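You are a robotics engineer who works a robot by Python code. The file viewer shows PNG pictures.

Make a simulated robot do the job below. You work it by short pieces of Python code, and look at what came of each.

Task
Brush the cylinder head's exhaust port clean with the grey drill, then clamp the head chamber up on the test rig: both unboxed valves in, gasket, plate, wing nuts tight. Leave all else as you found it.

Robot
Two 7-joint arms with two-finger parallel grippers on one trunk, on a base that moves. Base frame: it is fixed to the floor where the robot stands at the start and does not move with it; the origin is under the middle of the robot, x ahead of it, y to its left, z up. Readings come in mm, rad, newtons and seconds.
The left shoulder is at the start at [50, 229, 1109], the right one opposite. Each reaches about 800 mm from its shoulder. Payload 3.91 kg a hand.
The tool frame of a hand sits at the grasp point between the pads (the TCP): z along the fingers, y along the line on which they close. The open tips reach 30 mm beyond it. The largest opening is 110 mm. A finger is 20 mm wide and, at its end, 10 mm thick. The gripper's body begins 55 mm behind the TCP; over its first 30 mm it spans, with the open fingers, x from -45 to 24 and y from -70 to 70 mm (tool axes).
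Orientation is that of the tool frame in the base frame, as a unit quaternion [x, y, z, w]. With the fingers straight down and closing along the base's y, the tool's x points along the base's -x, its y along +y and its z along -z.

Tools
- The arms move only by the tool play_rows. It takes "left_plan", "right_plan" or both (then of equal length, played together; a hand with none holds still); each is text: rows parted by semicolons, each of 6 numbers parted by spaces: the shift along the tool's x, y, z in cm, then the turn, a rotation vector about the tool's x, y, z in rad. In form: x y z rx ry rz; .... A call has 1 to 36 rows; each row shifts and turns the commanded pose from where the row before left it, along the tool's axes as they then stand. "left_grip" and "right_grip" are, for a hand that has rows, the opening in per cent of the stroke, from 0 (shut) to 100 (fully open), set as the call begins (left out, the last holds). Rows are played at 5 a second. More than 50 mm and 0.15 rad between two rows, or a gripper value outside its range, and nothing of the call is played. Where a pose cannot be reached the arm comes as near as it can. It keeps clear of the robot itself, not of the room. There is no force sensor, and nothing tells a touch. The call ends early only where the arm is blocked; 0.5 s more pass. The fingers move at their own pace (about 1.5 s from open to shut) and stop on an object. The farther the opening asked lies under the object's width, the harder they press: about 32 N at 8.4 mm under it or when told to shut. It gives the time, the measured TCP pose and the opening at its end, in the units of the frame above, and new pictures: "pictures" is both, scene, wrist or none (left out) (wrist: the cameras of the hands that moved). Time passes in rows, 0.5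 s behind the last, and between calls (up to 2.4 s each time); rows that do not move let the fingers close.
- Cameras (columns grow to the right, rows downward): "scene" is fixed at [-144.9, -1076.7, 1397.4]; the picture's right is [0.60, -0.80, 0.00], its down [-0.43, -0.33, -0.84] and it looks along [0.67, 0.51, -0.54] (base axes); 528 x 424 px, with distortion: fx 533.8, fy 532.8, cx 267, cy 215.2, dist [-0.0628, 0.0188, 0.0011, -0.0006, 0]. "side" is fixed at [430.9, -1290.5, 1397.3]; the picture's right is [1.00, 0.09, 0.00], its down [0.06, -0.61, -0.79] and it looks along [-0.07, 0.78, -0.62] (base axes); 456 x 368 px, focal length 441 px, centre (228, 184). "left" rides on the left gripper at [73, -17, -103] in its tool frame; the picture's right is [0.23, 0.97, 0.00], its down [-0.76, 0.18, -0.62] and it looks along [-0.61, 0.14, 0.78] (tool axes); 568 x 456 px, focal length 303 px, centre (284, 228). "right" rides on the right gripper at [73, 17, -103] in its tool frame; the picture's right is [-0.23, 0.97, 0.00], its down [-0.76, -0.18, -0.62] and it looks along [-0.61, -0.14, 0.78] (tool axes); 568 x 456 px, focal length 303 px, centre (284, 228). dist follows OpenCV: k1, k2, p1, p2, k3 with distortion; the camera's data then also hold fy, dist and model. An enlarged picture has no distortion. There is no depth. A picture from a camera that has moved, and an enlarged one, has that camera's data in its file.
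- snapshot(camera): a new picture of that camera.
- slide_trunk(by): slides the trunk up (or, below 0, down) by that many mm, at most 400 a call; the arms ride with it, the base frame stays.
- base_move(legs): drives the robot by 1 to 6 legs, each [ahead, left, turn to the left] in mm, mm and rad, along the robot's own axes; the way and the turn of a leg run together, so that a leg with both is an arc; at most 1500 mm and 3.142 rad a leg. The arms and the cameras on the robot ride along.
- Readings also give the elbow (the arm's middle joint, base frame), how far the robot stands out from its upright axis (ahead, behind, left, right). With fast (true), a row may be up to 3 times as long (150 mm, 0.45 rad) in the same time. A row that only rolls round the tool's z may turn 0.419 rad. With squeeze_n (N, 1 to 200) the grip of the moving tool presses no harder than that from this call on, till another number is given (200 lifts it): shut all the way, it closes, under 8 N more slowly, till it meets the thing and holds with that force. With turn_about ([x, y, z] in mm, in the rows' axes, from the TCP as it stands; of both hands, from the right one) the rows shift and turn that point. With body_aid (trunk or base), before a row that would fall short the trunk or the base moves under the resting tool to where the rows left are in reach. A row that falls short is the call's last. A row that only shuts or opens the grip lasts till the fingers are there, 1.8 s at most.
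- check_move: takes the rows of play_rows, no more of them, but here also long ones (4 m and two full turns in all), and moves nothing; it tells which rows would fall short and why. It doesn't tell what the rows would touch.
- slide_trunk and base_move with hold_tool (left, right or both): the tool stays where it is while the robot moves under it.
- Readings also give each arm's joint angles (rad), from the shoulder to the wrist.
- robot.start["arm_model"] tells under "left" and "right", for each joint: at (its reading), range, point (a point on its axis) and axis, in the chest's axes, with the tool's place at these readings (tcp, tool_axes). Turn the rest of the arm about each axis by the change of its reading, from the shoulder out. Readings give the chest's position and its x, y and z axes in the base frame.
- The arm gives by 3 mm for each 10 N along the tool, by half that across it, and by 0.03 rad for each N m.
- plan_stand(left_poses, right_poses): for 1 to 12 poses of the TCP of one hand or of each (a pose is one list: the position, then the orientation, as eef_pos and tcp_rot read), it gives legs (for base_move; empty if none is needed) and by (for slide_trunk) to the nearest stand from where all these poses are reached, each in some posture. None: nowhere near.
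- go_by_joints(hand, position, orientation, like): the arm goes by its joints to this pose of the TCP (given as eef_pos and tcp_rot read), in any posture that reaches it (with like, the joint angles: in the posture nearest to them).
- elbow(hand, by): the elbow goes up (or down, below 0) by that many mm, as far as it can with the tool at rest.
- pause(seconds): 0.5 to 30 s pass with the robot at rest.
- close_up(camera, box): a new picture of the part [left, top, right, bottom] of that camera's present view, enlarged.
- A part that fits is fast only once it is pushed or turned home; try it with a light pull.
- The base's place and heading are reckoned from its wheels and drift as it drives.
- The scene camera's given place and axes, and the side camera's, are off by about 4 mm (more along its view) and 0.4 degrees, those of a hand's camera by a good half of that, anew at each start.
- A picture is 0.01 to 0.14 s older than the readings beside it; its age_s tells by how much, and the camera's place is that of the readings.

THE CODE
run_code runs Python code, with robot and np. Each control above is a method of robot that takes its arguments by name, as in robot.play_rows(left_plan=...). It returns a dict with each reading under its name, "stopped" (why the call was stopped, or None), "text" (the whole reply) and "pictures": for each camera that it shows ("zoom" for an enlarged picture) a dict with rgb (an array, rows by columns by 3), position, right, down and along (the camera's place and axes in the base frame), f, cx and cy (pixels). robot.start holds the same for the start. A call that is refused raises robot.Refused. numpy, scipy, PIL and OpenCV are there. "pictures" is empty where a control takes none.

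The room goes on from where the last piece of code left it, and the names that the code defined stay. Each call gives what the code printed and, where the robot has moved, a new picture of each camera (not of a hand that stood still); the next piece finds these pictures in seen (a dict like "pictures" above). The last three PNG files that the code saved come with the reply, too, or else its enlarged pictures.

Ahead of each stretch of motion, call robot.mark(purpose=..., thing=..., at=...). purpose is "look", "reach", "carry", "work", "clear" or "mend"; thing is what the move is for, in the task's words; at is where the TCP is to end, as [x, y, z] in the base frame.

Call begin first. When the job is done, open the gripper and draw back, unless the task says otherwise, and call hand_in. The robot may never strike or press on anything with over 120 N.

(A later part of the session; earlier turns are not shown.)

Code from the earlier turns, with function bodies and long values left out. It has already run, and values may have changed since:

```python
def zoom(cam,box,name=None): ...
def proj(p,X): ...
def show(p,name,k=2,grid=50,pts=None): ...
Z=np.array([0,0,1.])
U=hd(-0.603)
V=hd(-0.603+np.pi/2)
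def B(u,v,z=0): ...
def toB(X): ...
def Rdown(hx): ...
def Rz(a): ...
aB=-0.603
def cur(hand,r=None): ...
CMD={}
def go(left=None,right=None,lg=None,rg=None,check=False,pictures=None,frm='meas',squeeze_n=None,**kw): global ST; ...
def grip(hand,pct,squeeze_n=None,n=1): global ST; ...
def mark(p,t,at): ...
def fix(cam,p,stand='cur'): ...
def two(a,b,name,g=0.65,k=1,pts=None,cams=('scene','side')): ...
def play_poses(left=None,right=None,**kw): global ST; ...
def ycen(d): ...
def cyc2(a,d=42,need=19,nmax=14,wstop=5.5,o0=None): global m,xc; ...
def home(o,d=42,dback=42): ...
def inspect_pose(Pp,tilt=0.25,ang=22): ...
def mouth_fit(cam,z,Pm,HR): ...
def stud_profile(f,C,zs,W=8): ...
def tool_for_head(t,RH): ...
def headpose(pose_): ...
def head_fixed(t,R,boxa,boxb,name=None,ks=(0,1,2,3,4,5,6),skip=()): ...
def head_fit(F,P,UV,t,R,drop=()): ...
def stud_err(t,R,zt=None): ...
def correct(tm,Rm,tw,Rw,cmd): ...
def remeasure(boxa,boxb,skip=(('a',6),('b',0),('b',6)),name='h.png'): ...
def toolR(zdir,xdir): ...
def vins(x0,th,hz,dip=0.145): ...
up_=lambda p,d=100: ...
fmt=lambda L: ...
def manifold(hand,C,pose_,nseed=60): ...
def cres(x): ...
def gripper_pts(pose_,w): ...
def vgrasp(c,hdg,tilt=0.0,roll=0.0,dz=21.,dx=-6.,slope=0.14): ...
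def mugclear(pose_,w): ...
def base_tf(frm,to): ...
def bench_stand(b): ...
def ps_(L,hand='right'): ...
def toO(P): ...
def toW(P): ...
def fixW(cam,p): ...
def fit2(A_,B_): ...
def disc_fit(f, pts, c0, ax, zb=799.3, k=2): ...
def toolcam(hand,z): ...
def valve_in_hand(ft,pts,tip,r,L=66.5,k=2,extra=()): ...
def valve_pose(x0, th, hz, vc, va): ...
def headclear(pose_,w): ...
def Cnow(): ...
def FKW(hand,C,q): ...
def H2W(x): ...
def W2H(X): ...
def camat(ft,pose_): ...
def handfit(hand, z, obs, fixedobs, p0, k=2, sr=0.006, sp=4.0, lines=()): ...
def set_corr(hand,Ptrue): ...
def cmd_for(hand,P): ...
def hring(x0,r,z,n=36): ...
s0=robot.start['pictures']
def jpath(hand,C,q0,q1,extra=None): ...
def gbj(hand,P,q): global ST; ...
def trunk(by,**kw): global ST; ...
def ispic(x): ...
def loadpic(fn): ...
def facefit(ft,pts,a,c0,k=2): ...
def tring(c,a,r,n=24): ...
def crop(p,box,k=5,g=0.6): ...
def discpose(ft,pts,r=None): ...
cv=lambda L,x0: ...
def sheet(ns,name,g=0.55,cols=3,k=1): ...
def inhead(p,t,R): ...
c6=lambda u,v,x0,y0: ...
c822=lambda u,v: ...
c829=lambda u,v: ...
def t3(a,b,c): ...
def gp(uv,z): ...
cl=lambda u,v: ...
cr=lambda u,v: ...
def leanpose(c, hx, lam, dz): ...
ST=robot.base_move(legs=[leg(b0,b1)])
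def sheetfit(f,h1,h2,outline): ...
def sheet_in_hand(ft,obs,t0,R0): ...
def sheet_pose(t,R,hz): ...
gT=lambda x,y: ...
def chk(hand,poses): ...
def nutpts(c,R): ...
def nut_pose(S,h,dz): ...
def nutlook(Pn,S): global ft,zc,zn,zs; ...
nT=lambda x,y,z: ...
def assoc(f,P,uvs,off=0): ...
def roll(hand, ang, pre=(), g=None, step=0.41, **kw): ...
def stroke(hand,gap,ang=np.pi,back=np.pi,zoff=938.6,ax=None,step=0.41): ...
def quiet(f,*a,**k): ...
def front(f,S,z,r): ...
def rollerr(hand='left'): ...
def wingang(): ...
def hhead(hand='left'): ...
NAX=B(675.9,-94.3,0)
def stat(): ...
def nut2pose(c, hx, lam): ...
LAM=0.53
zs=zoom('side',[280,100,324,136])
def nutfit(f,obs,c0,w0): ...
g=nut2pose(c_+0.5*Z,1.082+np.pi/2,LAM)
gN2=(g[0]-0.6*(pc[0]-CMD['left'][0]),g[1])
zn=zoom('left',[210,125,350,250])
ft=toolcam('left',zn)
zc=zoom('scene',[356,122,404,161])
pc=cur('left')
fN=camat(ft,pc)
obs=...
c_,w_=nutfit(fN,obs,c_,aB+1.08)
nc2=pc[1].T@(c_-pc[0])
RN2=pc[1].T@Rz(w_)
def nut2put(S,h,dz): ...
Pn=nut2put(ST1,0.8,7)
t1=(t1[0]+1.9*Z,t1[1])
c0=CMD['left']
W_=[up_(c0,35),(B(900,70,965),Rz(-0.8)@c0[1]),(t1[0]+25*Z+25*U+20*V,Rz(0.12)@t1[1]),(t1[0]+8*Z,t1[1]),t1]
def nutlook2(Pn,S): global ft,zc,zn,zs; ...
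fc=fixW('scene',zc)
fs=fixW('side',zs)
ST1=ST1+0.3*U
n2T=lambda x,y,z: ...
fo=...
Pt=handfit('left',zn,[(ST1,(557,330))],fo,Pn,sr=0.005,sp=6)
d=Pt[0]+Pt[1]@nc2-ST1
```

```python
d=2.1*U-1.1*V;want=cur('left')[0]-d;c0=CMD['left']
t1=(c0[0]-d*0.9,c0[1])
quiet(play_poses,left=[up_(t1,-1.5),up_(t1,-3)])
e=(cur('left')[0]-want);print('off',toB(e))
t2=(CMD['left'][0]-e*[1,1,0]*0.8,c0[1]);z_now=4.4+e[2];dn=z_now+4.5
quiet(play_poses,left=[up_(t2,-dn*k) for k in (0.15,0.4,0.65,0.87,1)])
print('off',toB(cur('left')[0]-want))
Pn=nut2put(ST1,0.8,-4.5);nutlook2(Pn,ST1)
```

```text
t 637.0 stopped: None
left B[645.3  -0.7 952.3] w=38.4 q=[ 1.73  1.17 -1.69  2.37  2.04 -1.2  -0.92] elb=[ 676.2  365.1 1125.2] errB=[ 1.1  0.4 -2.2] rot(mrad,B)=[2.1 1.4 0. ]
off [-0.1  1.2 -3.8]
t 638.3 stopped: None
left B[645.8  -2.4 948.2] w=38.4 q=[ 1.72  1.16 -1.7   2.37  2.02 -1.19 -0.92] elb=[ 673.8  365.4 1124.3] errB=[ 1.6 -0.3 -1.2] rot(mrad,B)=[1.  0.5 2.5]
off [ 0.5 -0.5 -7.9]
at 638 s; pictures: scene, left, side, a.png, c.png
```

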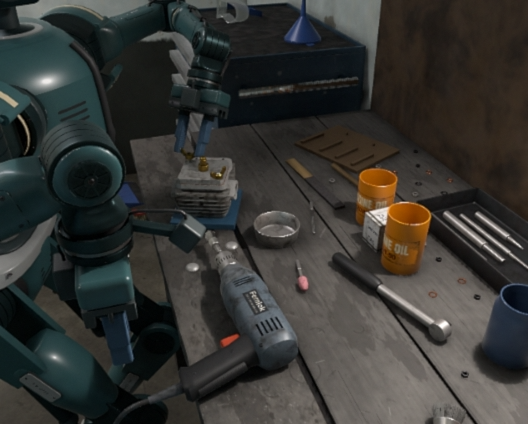

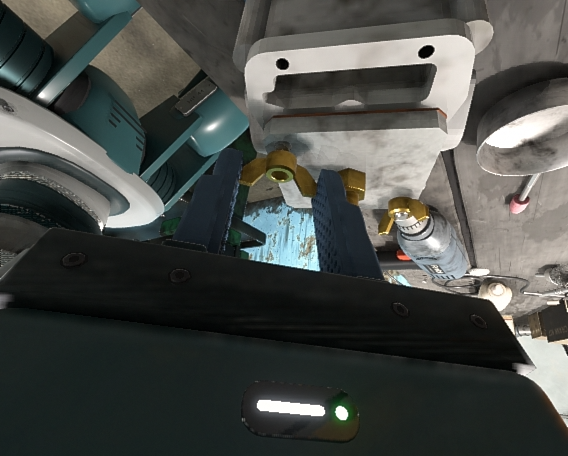

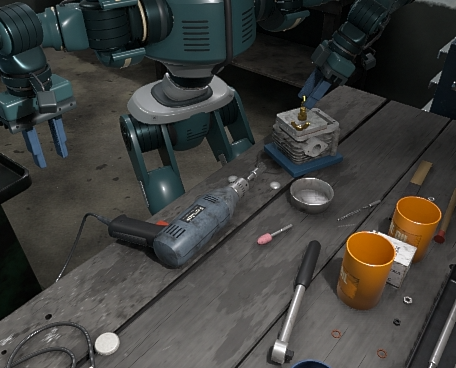

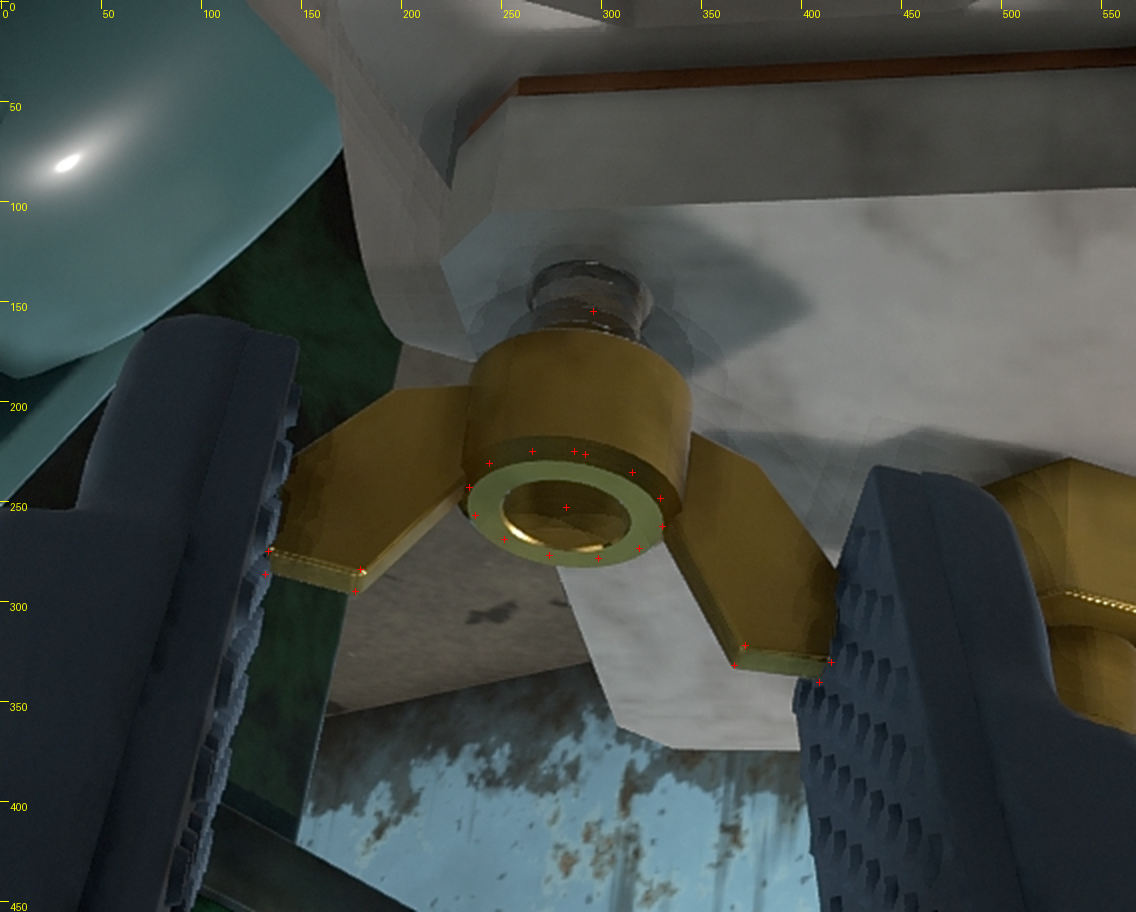

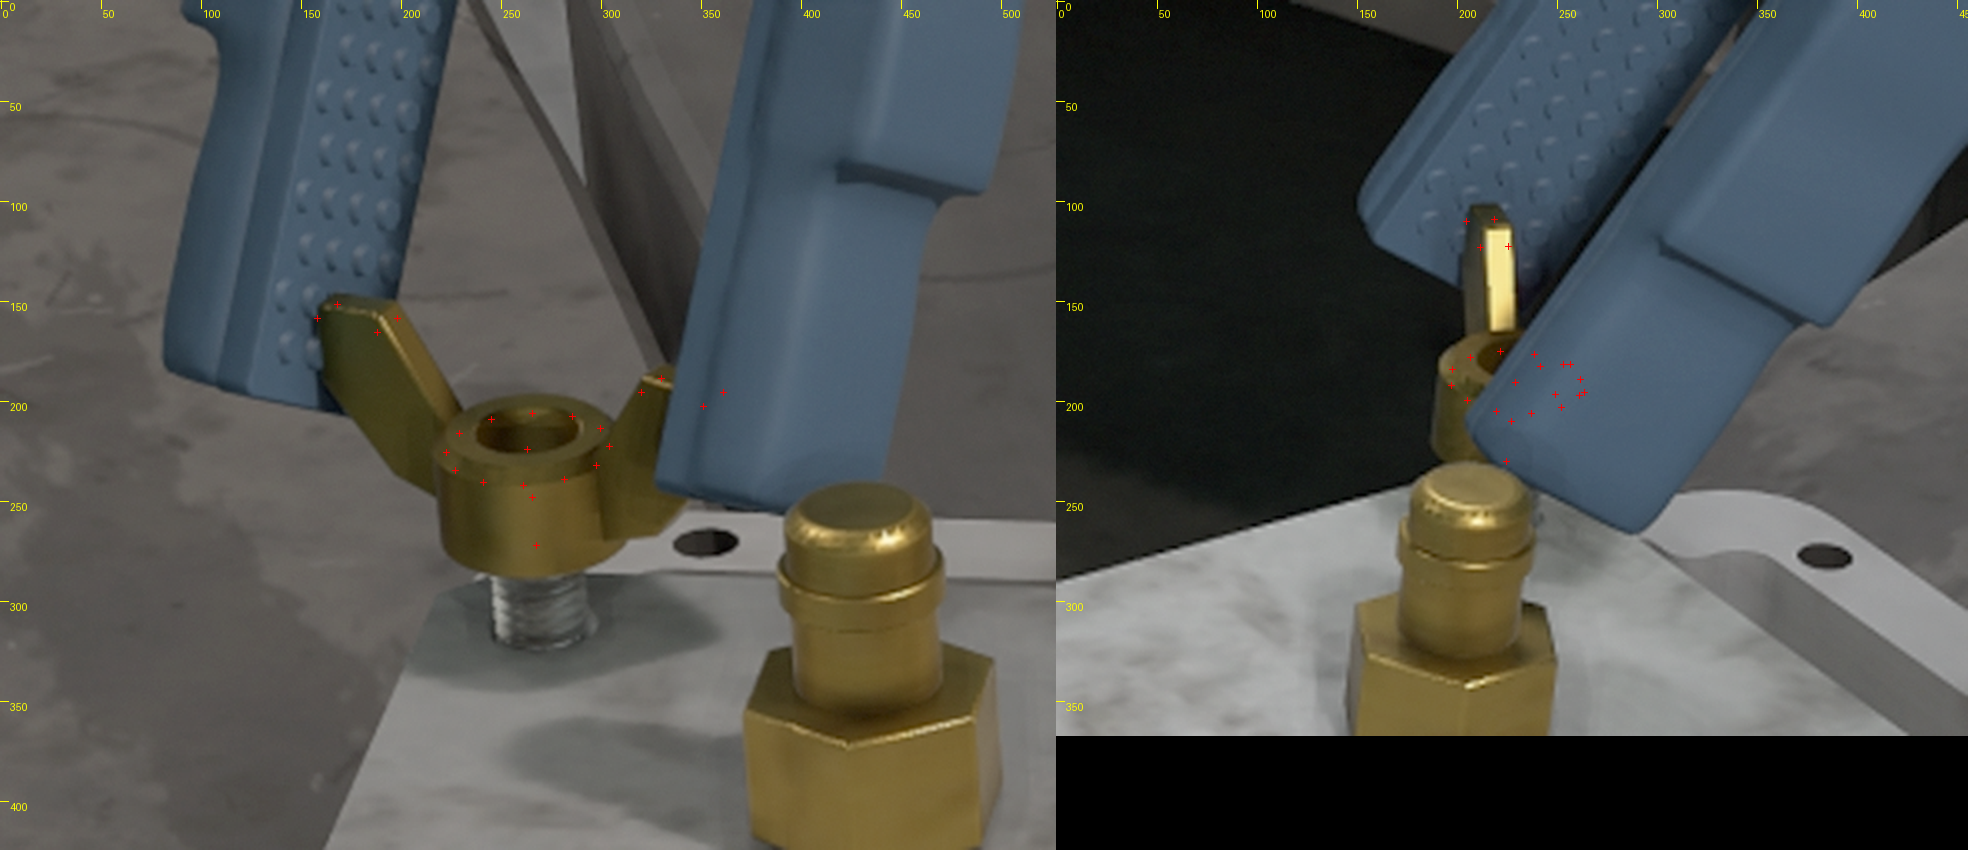

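```python
c0=CMD['left']
quiet(play_poses,left=[up_(c0,-1.6),up_(c0,-3.2)])
c0=CMD['left'];print(toB(cur('left')[0]-want))
S1o=cur('left')[0]+cur('left')[1]@nc2;print('nut base by reading',toB(S1o))
mark('reach','wing nut',np.array([S1o[0],S1o[1],944.]))
quiet(play_poses,left=[c0,up_(c0,6),up_(c0,22)],left_grip=42)
AX1=B(637.4,-10.9,0)
hS=0.8+np.pi/2
top=(AX1+(938.6+5.3+22)*Z,Rdown(aB+hS))
go(left=[top],lg=21,frm='cmd',vmax=42,wmax=0.145)
Pn=(ST1+(-6.4+22+33.5)*Z,Rdown(aB+hS));nc=np.array([0,0,33.5+22]);nutlook(Pn,ST1)
```

```text
t 638.9 stopped: None
left B[644.2  -2.3 944.3] w=38.4 q=[ 1.71  1.17 -1.7   2.38  2.01 -1.19 -0.92] elb=[ 672.8  362.5 1123. ] errB=[-0.  -0.3 -1.9] rot(mrad,B)=[2.1 1.4 0. ]
[ -1.2  -0.4 -11.8]
nut base by reading [635.4 -11.  909.2]
t 640.2 stopped: None
left B[644.7  -2.5 967.7] w=46.3 q=[ 1.75  1.16 -1.65  2.37  2.08 -1.23 -0.89] elb=[ 673.1  364.9 1128.7] errB=[ 0.5 -0.5 -0.5] rot(mrad,B)=[3.7 0.2 2. ]
rows 13 t 643.3 stopped: None chest z 1107.8
left B[638.5 -11.1 963.9] w=22.9 q=[ 2.03  0.78 -1.81  2.46  1.84 -1.38  1.15] elb=[ 723.4  270.2 1203.8] errB=[ 1.1 -0.2 -2. ] rot(mrad,B)=[ 2.  -0.2 -0.1]
at 643 s; pictures: scene, left, side, a.png, c.png
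```

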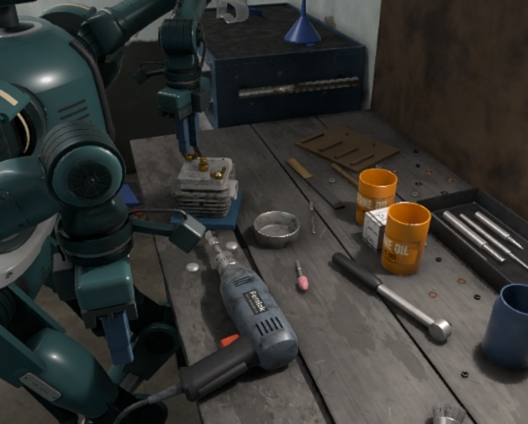

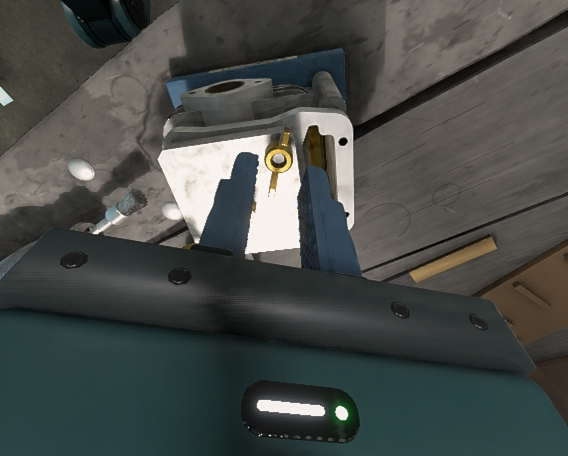

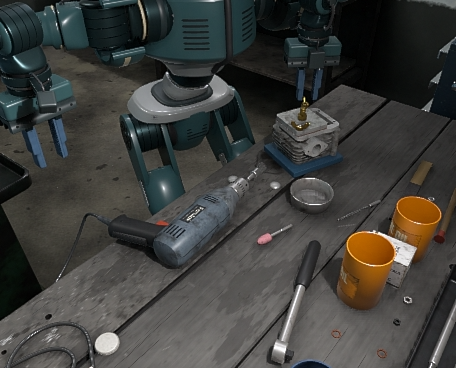

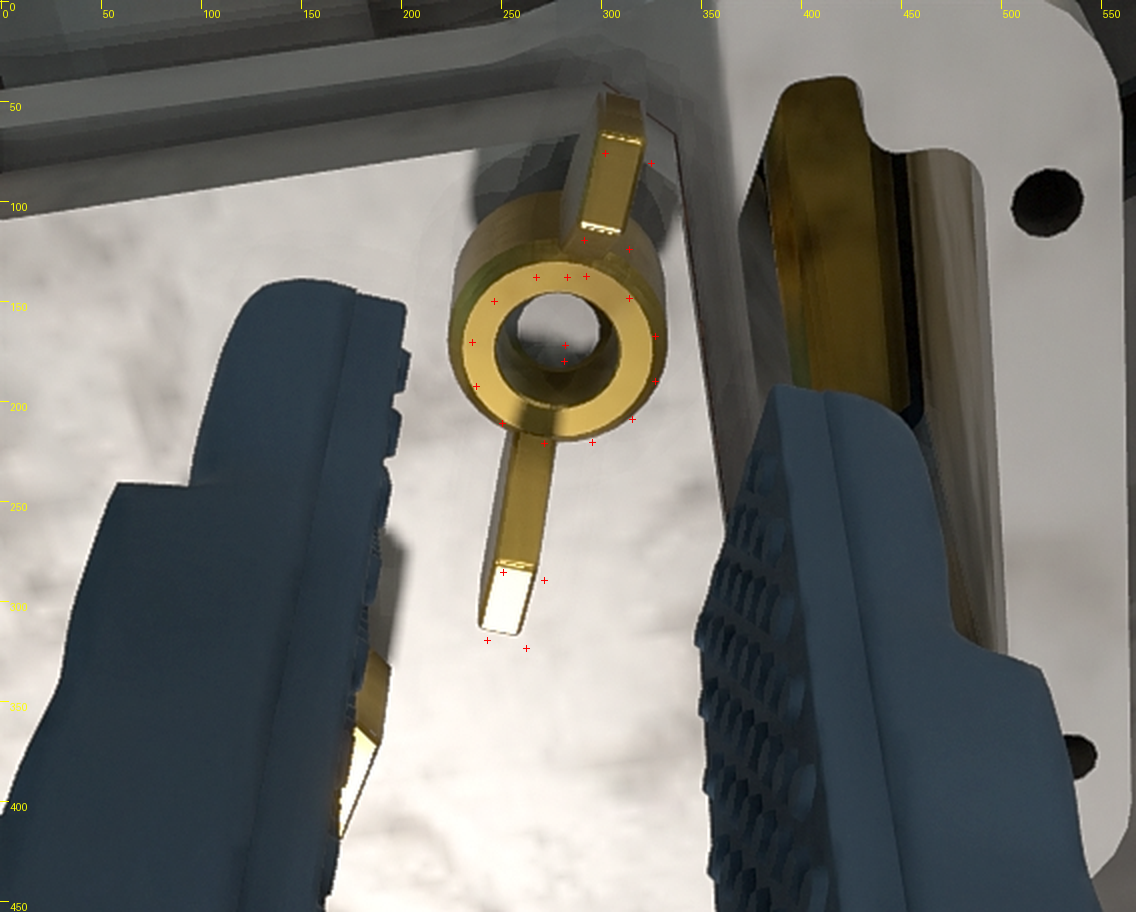

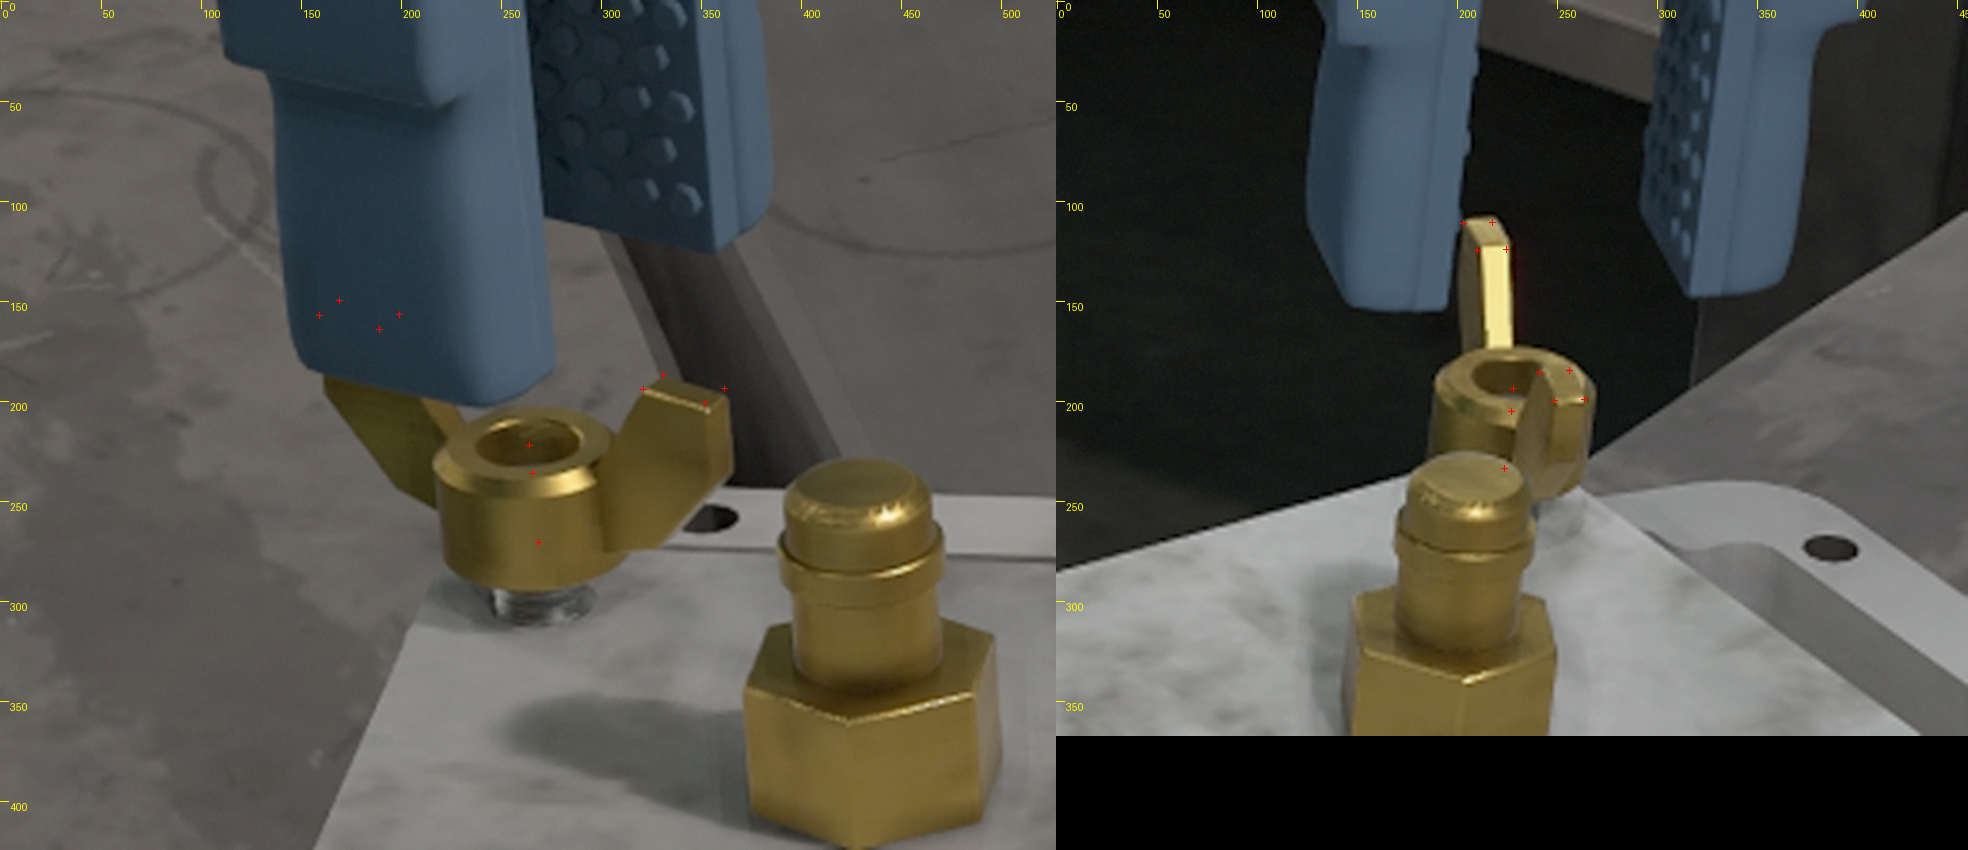

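```python
NAX2=NAX.copy(); NAX=AX1.copy(); nc=np.array([0,0,33.])
GAP=5.3
p,R=CMD['left']
tgt=np.array([AX1[0],AX1[1],938.6+GAP])
mark('reach','wing nut',tgt)
quiet(go,left=[(tgt,R)],frm='cmd',vmax=15)
print(toB(cur('left')[0]),ST['left_gripper_width'])
nutlook(cur('left'),ST1)
```

```text
rows 3 t 644.3 stopped: None chest z 1107.8
left B[638.3 -10.8 943.5] w=22.9 q=[ 1.97  0.77 -1.86  2.47  1.75 -1.35  1.18] elb=[ 727.9  269.4 1193.4] errB=[ 0.9  0.1 -0.4] rot(mrad,B)=[ 1.8 -2.2 -1.6]
[638.3 -10.8 943.5] 22.9
at 644 s; pictures: scene, left, side, a.png, c.png
```

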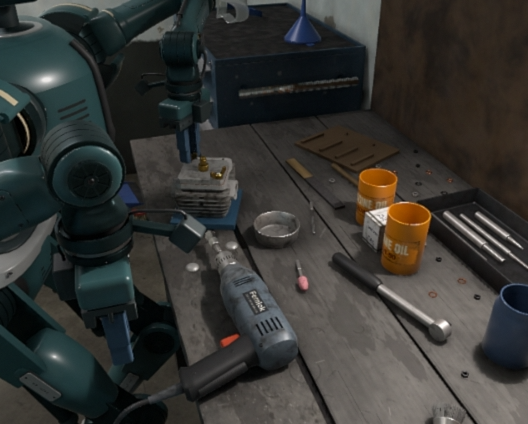

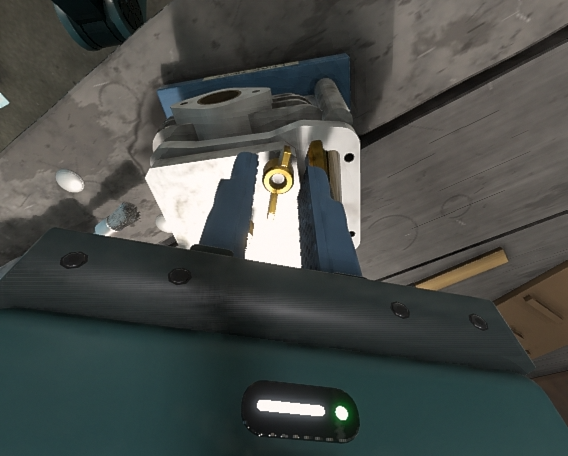

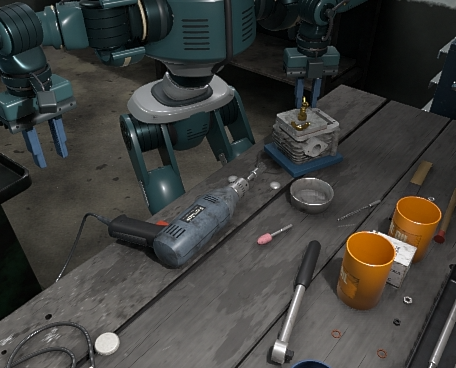

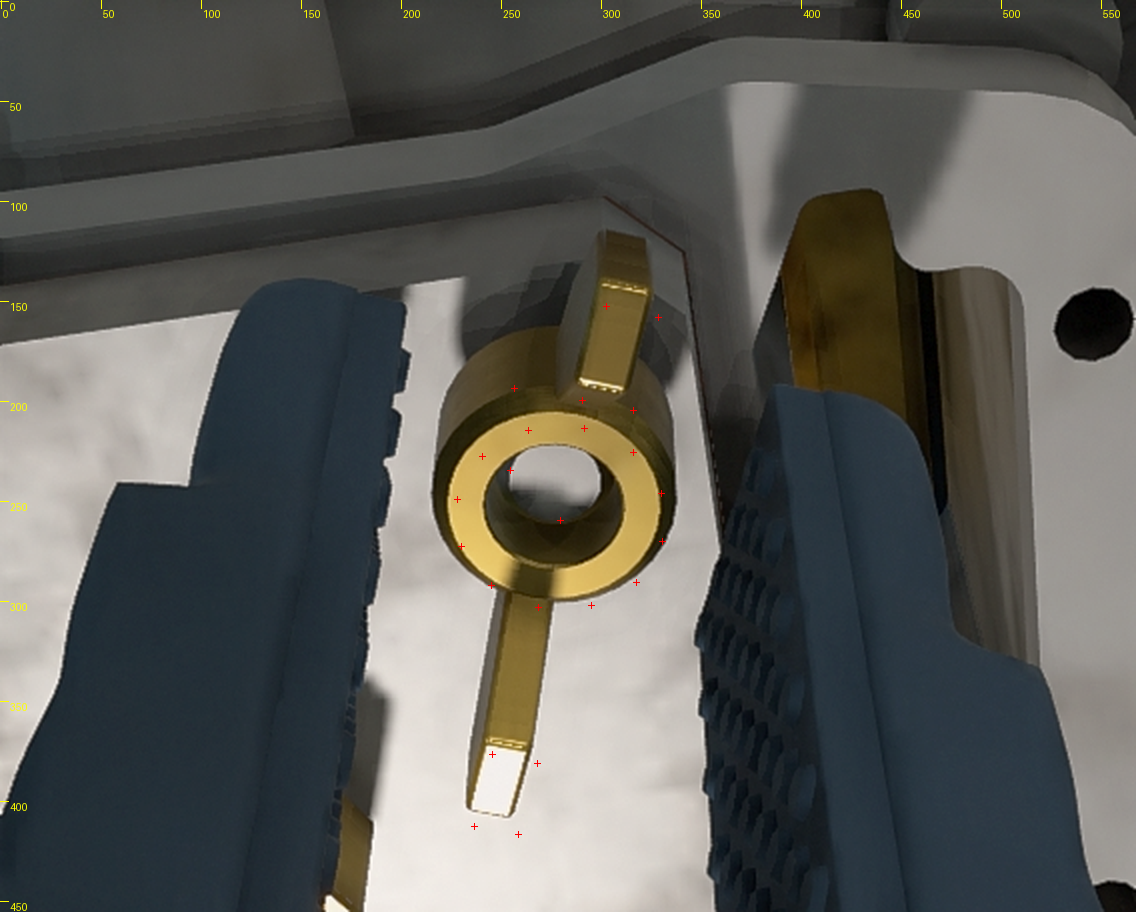

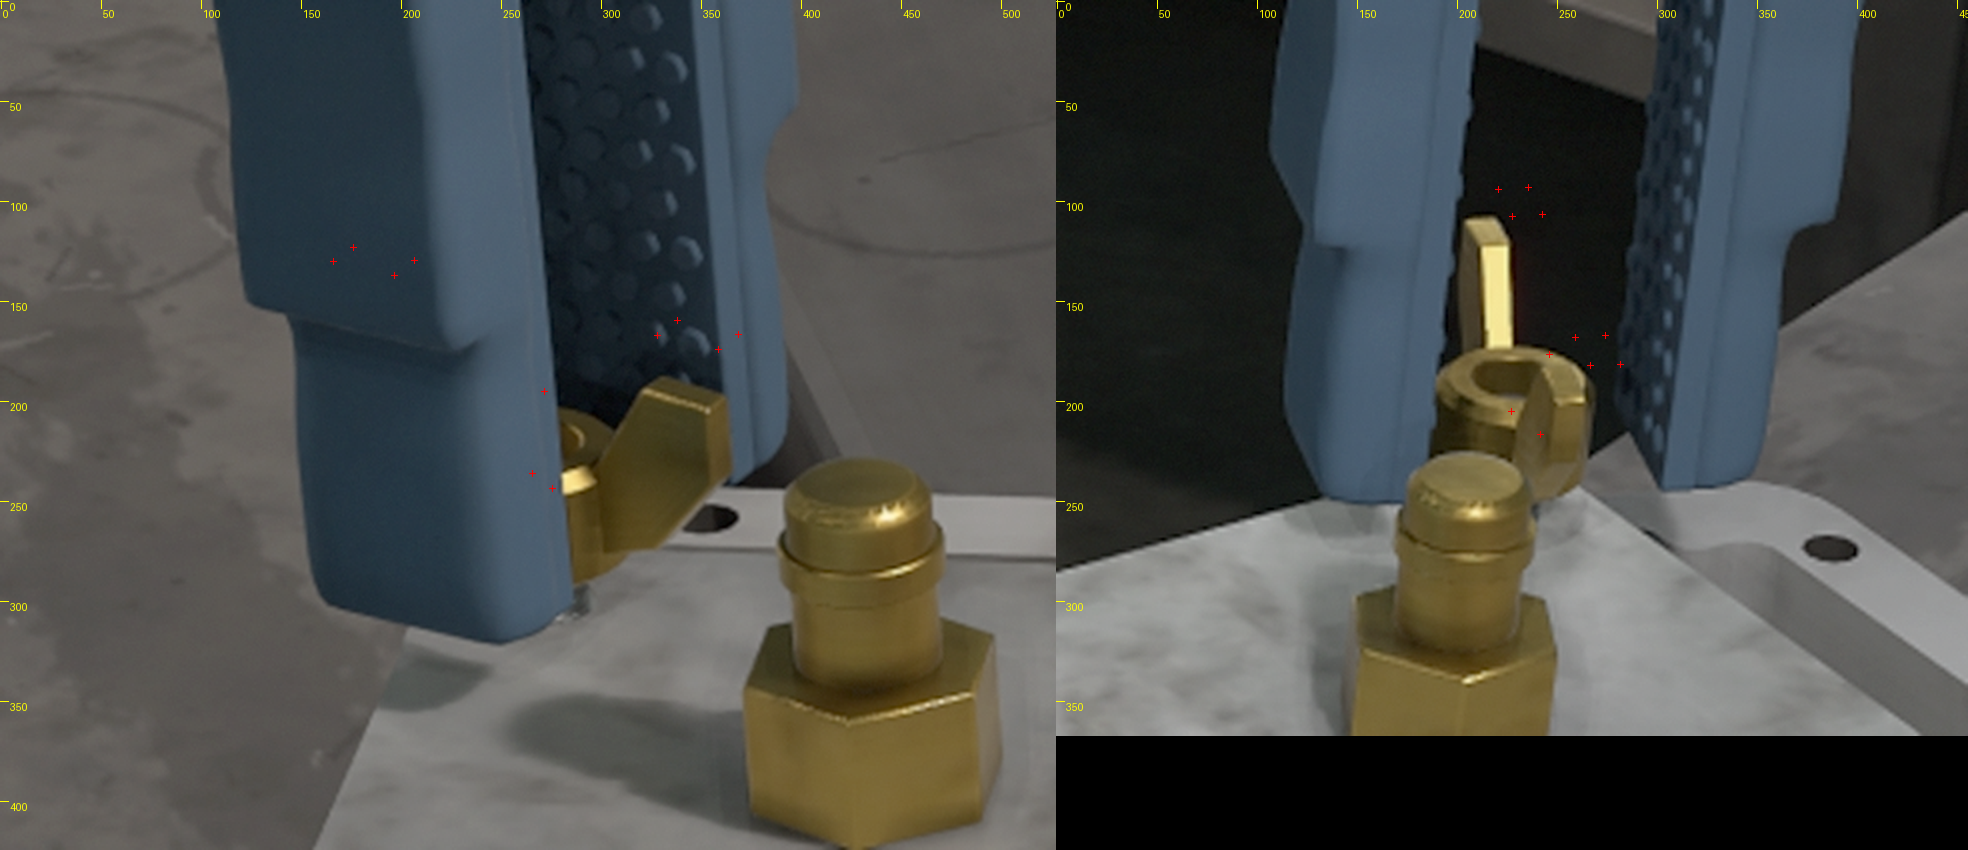

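```python
mark('work','wing nut',tgt-2*Z)
p,R=CMD['left']
quiet(grip,'left',0,200)
quiet(roll,'left',3.9,pre=[(p-2*Z,R)])
stat()
nutlook(cur('left'),ST1)
```

```text
stopped: None
left B[637.4 -12.5 942.7] w=14.6 q=[ 1.97  0.77 -1.86  2.47  1.75 -1.35  1.18] elb=[ 728.8  269.  1193.8] errB=[ 0.  -1.6 -1.2] rot(mrad,B)=[-0.2 -2.  -1.6]
t 647.4 stopped: None
left B[636.5  -9.6 941.7] w=14.6 q=[ 1.79  0.8  -1.69  2.47  1.71 -1.48 -2.69] elb=[ 733.7  272.4 1155.8] errB=[-0.9  1.3 -0.2] rot(mrad,B)=[ 8.1  2.7 12.8]
roll err -0.013 width 14.6 hand -1.516 wing -0.011 nut -1.505
at 647 s; pictures: scene, left, side, a.png, c.png
```

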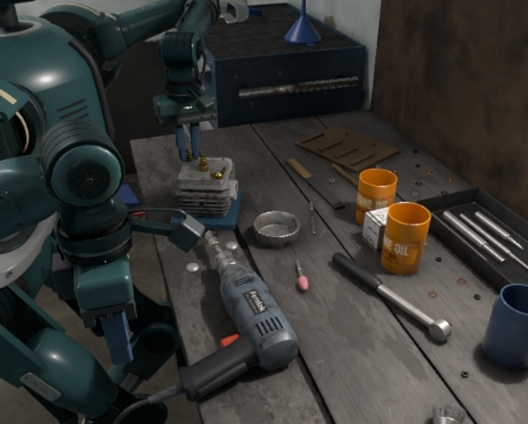

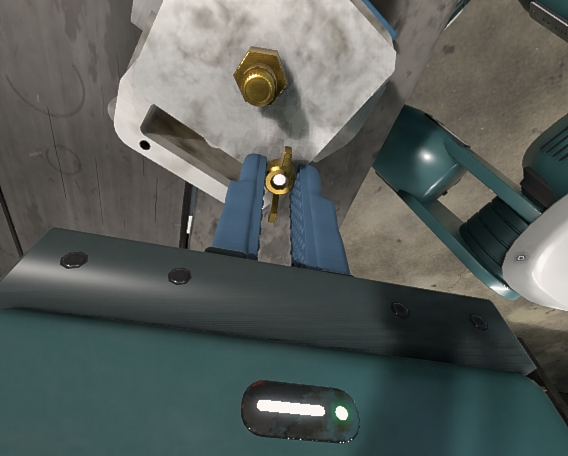

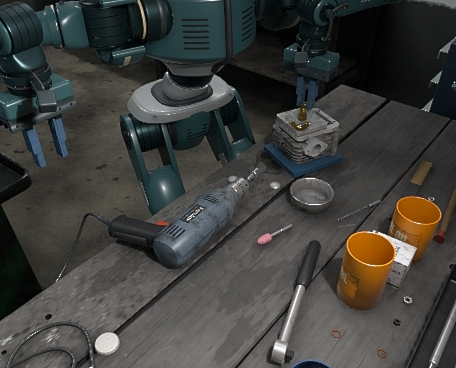

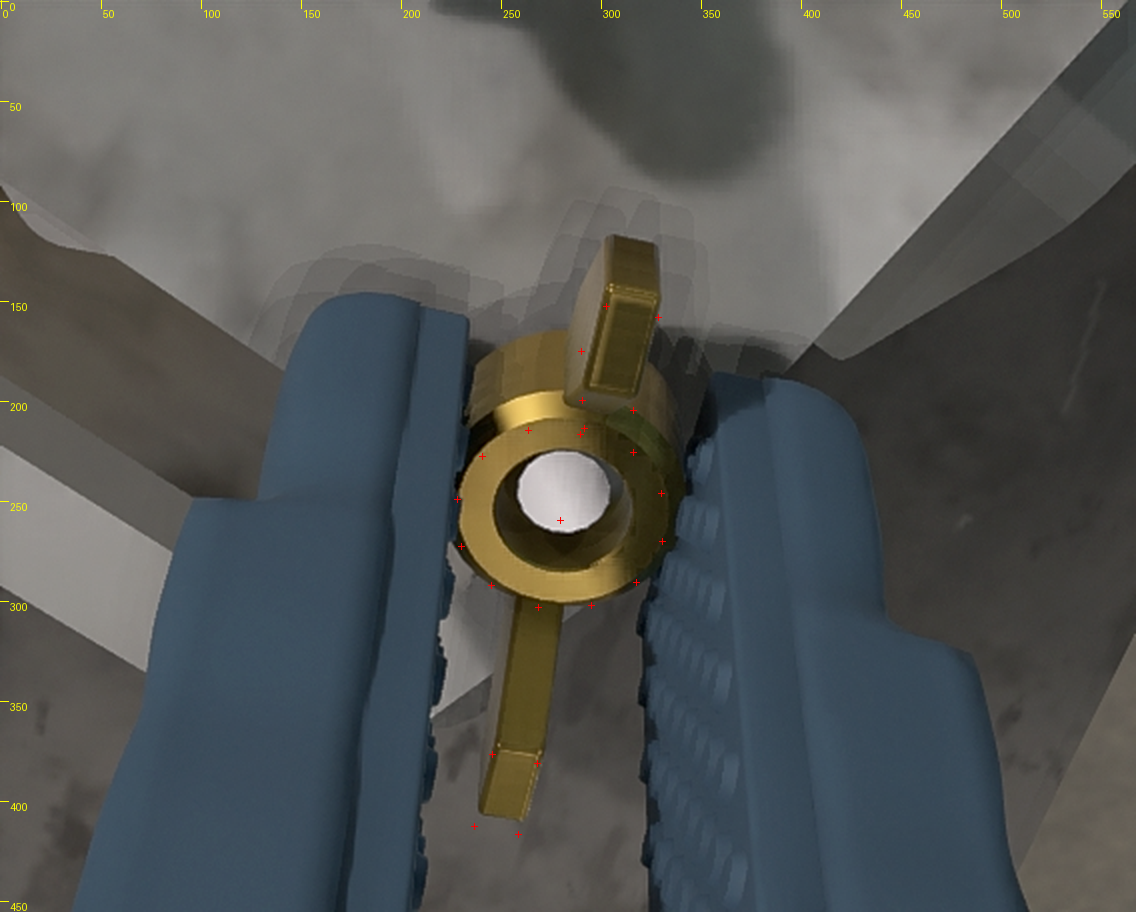

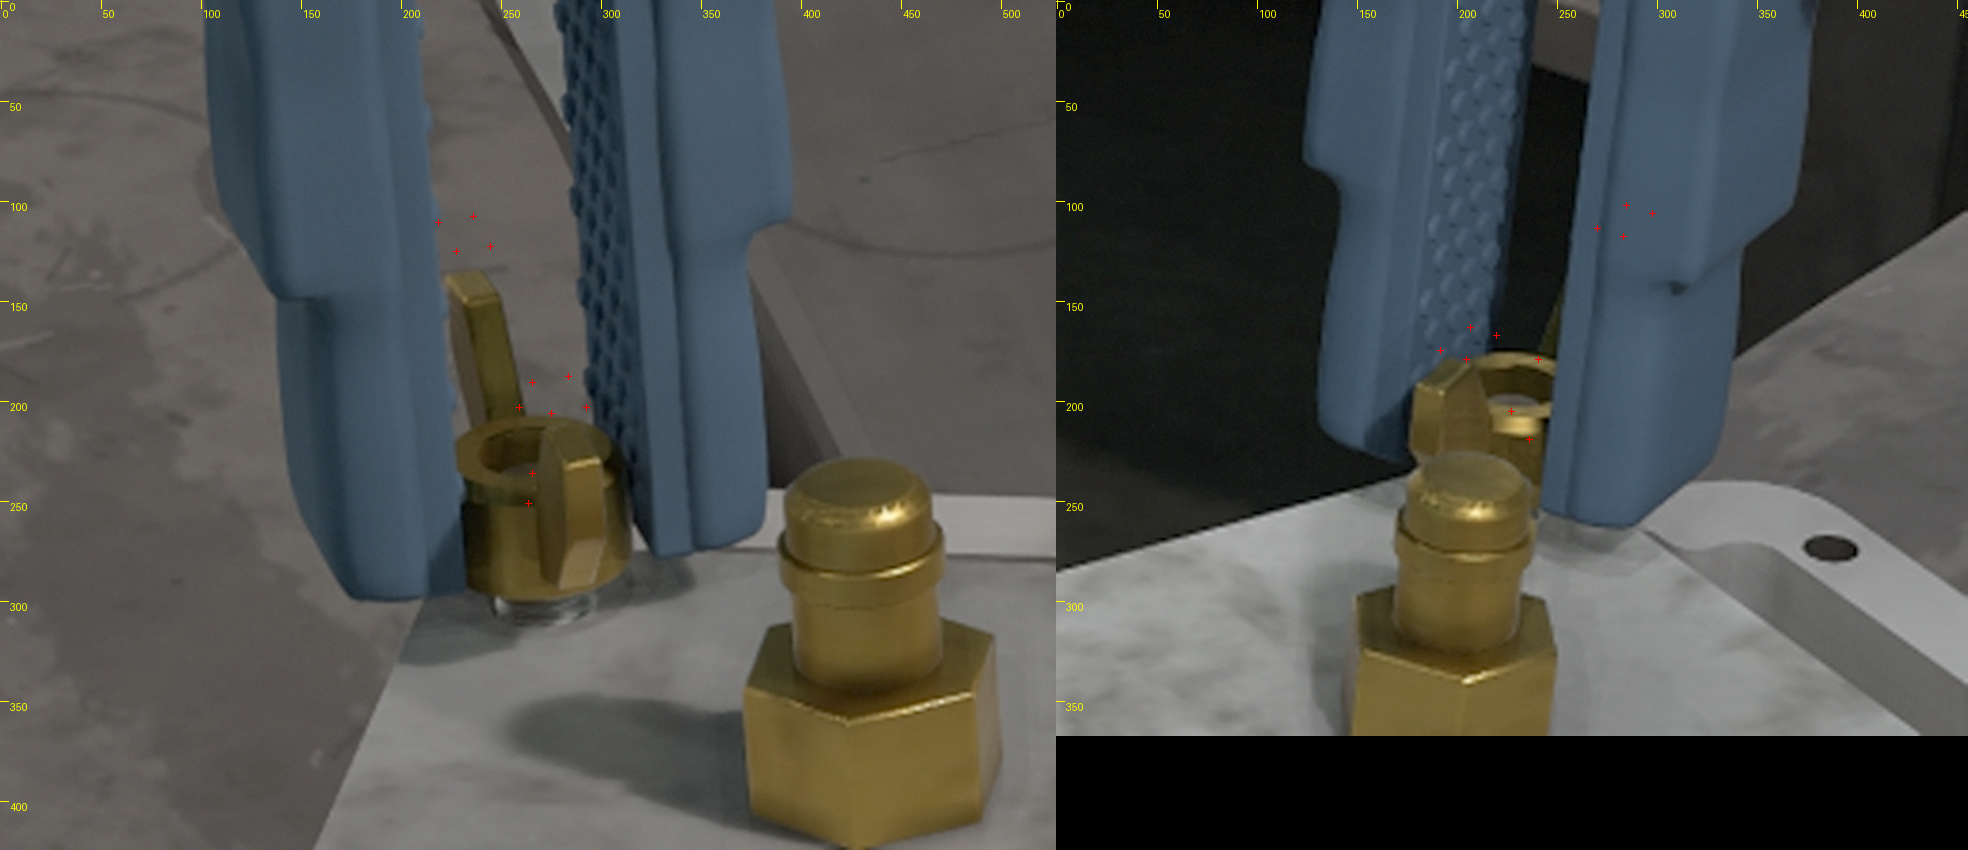

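```python
GAP=4.5
for i in range(3):
    mark('work','wing nut',[AX1[0],AX1[1],938.6+GAP])
    quiet(stroke,'left',GAP,ax=AX1); GAP-=0.625
    stat()
    if ST['stopped'] or rollerr()<-0.025 or ST['left_gripper_width']>15.3 or abs(wingang())>0.15: break
print('GAP',GAP)
nutlook(cur('left'),ST1)
```

```text
t 650.0 stopped: None
left B[636.5 -10.2 941.3] w=21.7 q=[ 2.    0.76 -1.89  2.47  1.75 -1.32  0.42] elb=[ 724.7  264.5 1205.6] errB=[-0.9  0.7 -1.8] rot(mrad,B)=[ 3.6 -1.8 -0.6]
t 652.7 stopped: None
left B[636.7 -10.8 940.4] w=14.4 q=[ 1.84  0.79 -1.75  2.47  1.71 -1.44 -2.7 ] elb=[ 734.2  270.  1170. ] errB=[-0.7  0.1 -2.7] rot(mrad,B)=[8.  2.7 1.1]
roll err -0.001 width 14.4 hand -1.528 wing -0.021 nut -1.507
t 655.6 stopped: None
left B[637.5 -10.  941.8] w=21.6 q=[ 2.08  0.74 -1.97  2.47  1.78 -1.26  0.41] elb=[ 718.1  263.7 1220.2] errB=[ 0.1  0.9 -0.7] rot(mrad,B)=[ 1.8 -0.9  2.9]
t 658.4 stopped: None
left B[636.8 -10.7 941.5] w=14.4 q=[ 1.9   0.78 -1.79  2.47  1.73 -1.4  -2.72] elb=[ 730.7  270.4 1177.4] errB=[-0.6  0.2 -1. ] rot(mrad,B)=[ 2.7  5.4 -3.4]
roll err 0.003 width 14.4 hand -1.533 wing -0.021 nut -1.511
t 661.0 stopped: None
left B[637.1 -11.2 940.7] w=22.6 q=[ 2.14  0.72 -2.04  2.47  1.79 -1.21  0.39] elb=[ 717.5  260.  1231.5] errB=[-0.3 -0.3 -1.1] rot(mrad,B)=[ 0.  -0.   2.9]
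t 663.9 stopped: None
left B[637.3 -13.  941.2] w=14.3 q=[ 1.95  0.77 -1.84  2.47  1.75 -1.36 -2.72] elb=[ 729.3  268.8 1188.5] errB=[-0.1 -2.1 -0.6] rot(mrad,B)=[ 3.6  2.7 -3.4]
roll err 0.003 width 14.3 hand -1.533 wing -0.021 nut -1.512
GAP 2.625
at 664 s; pictures: scene, side, a.png, c.png
```

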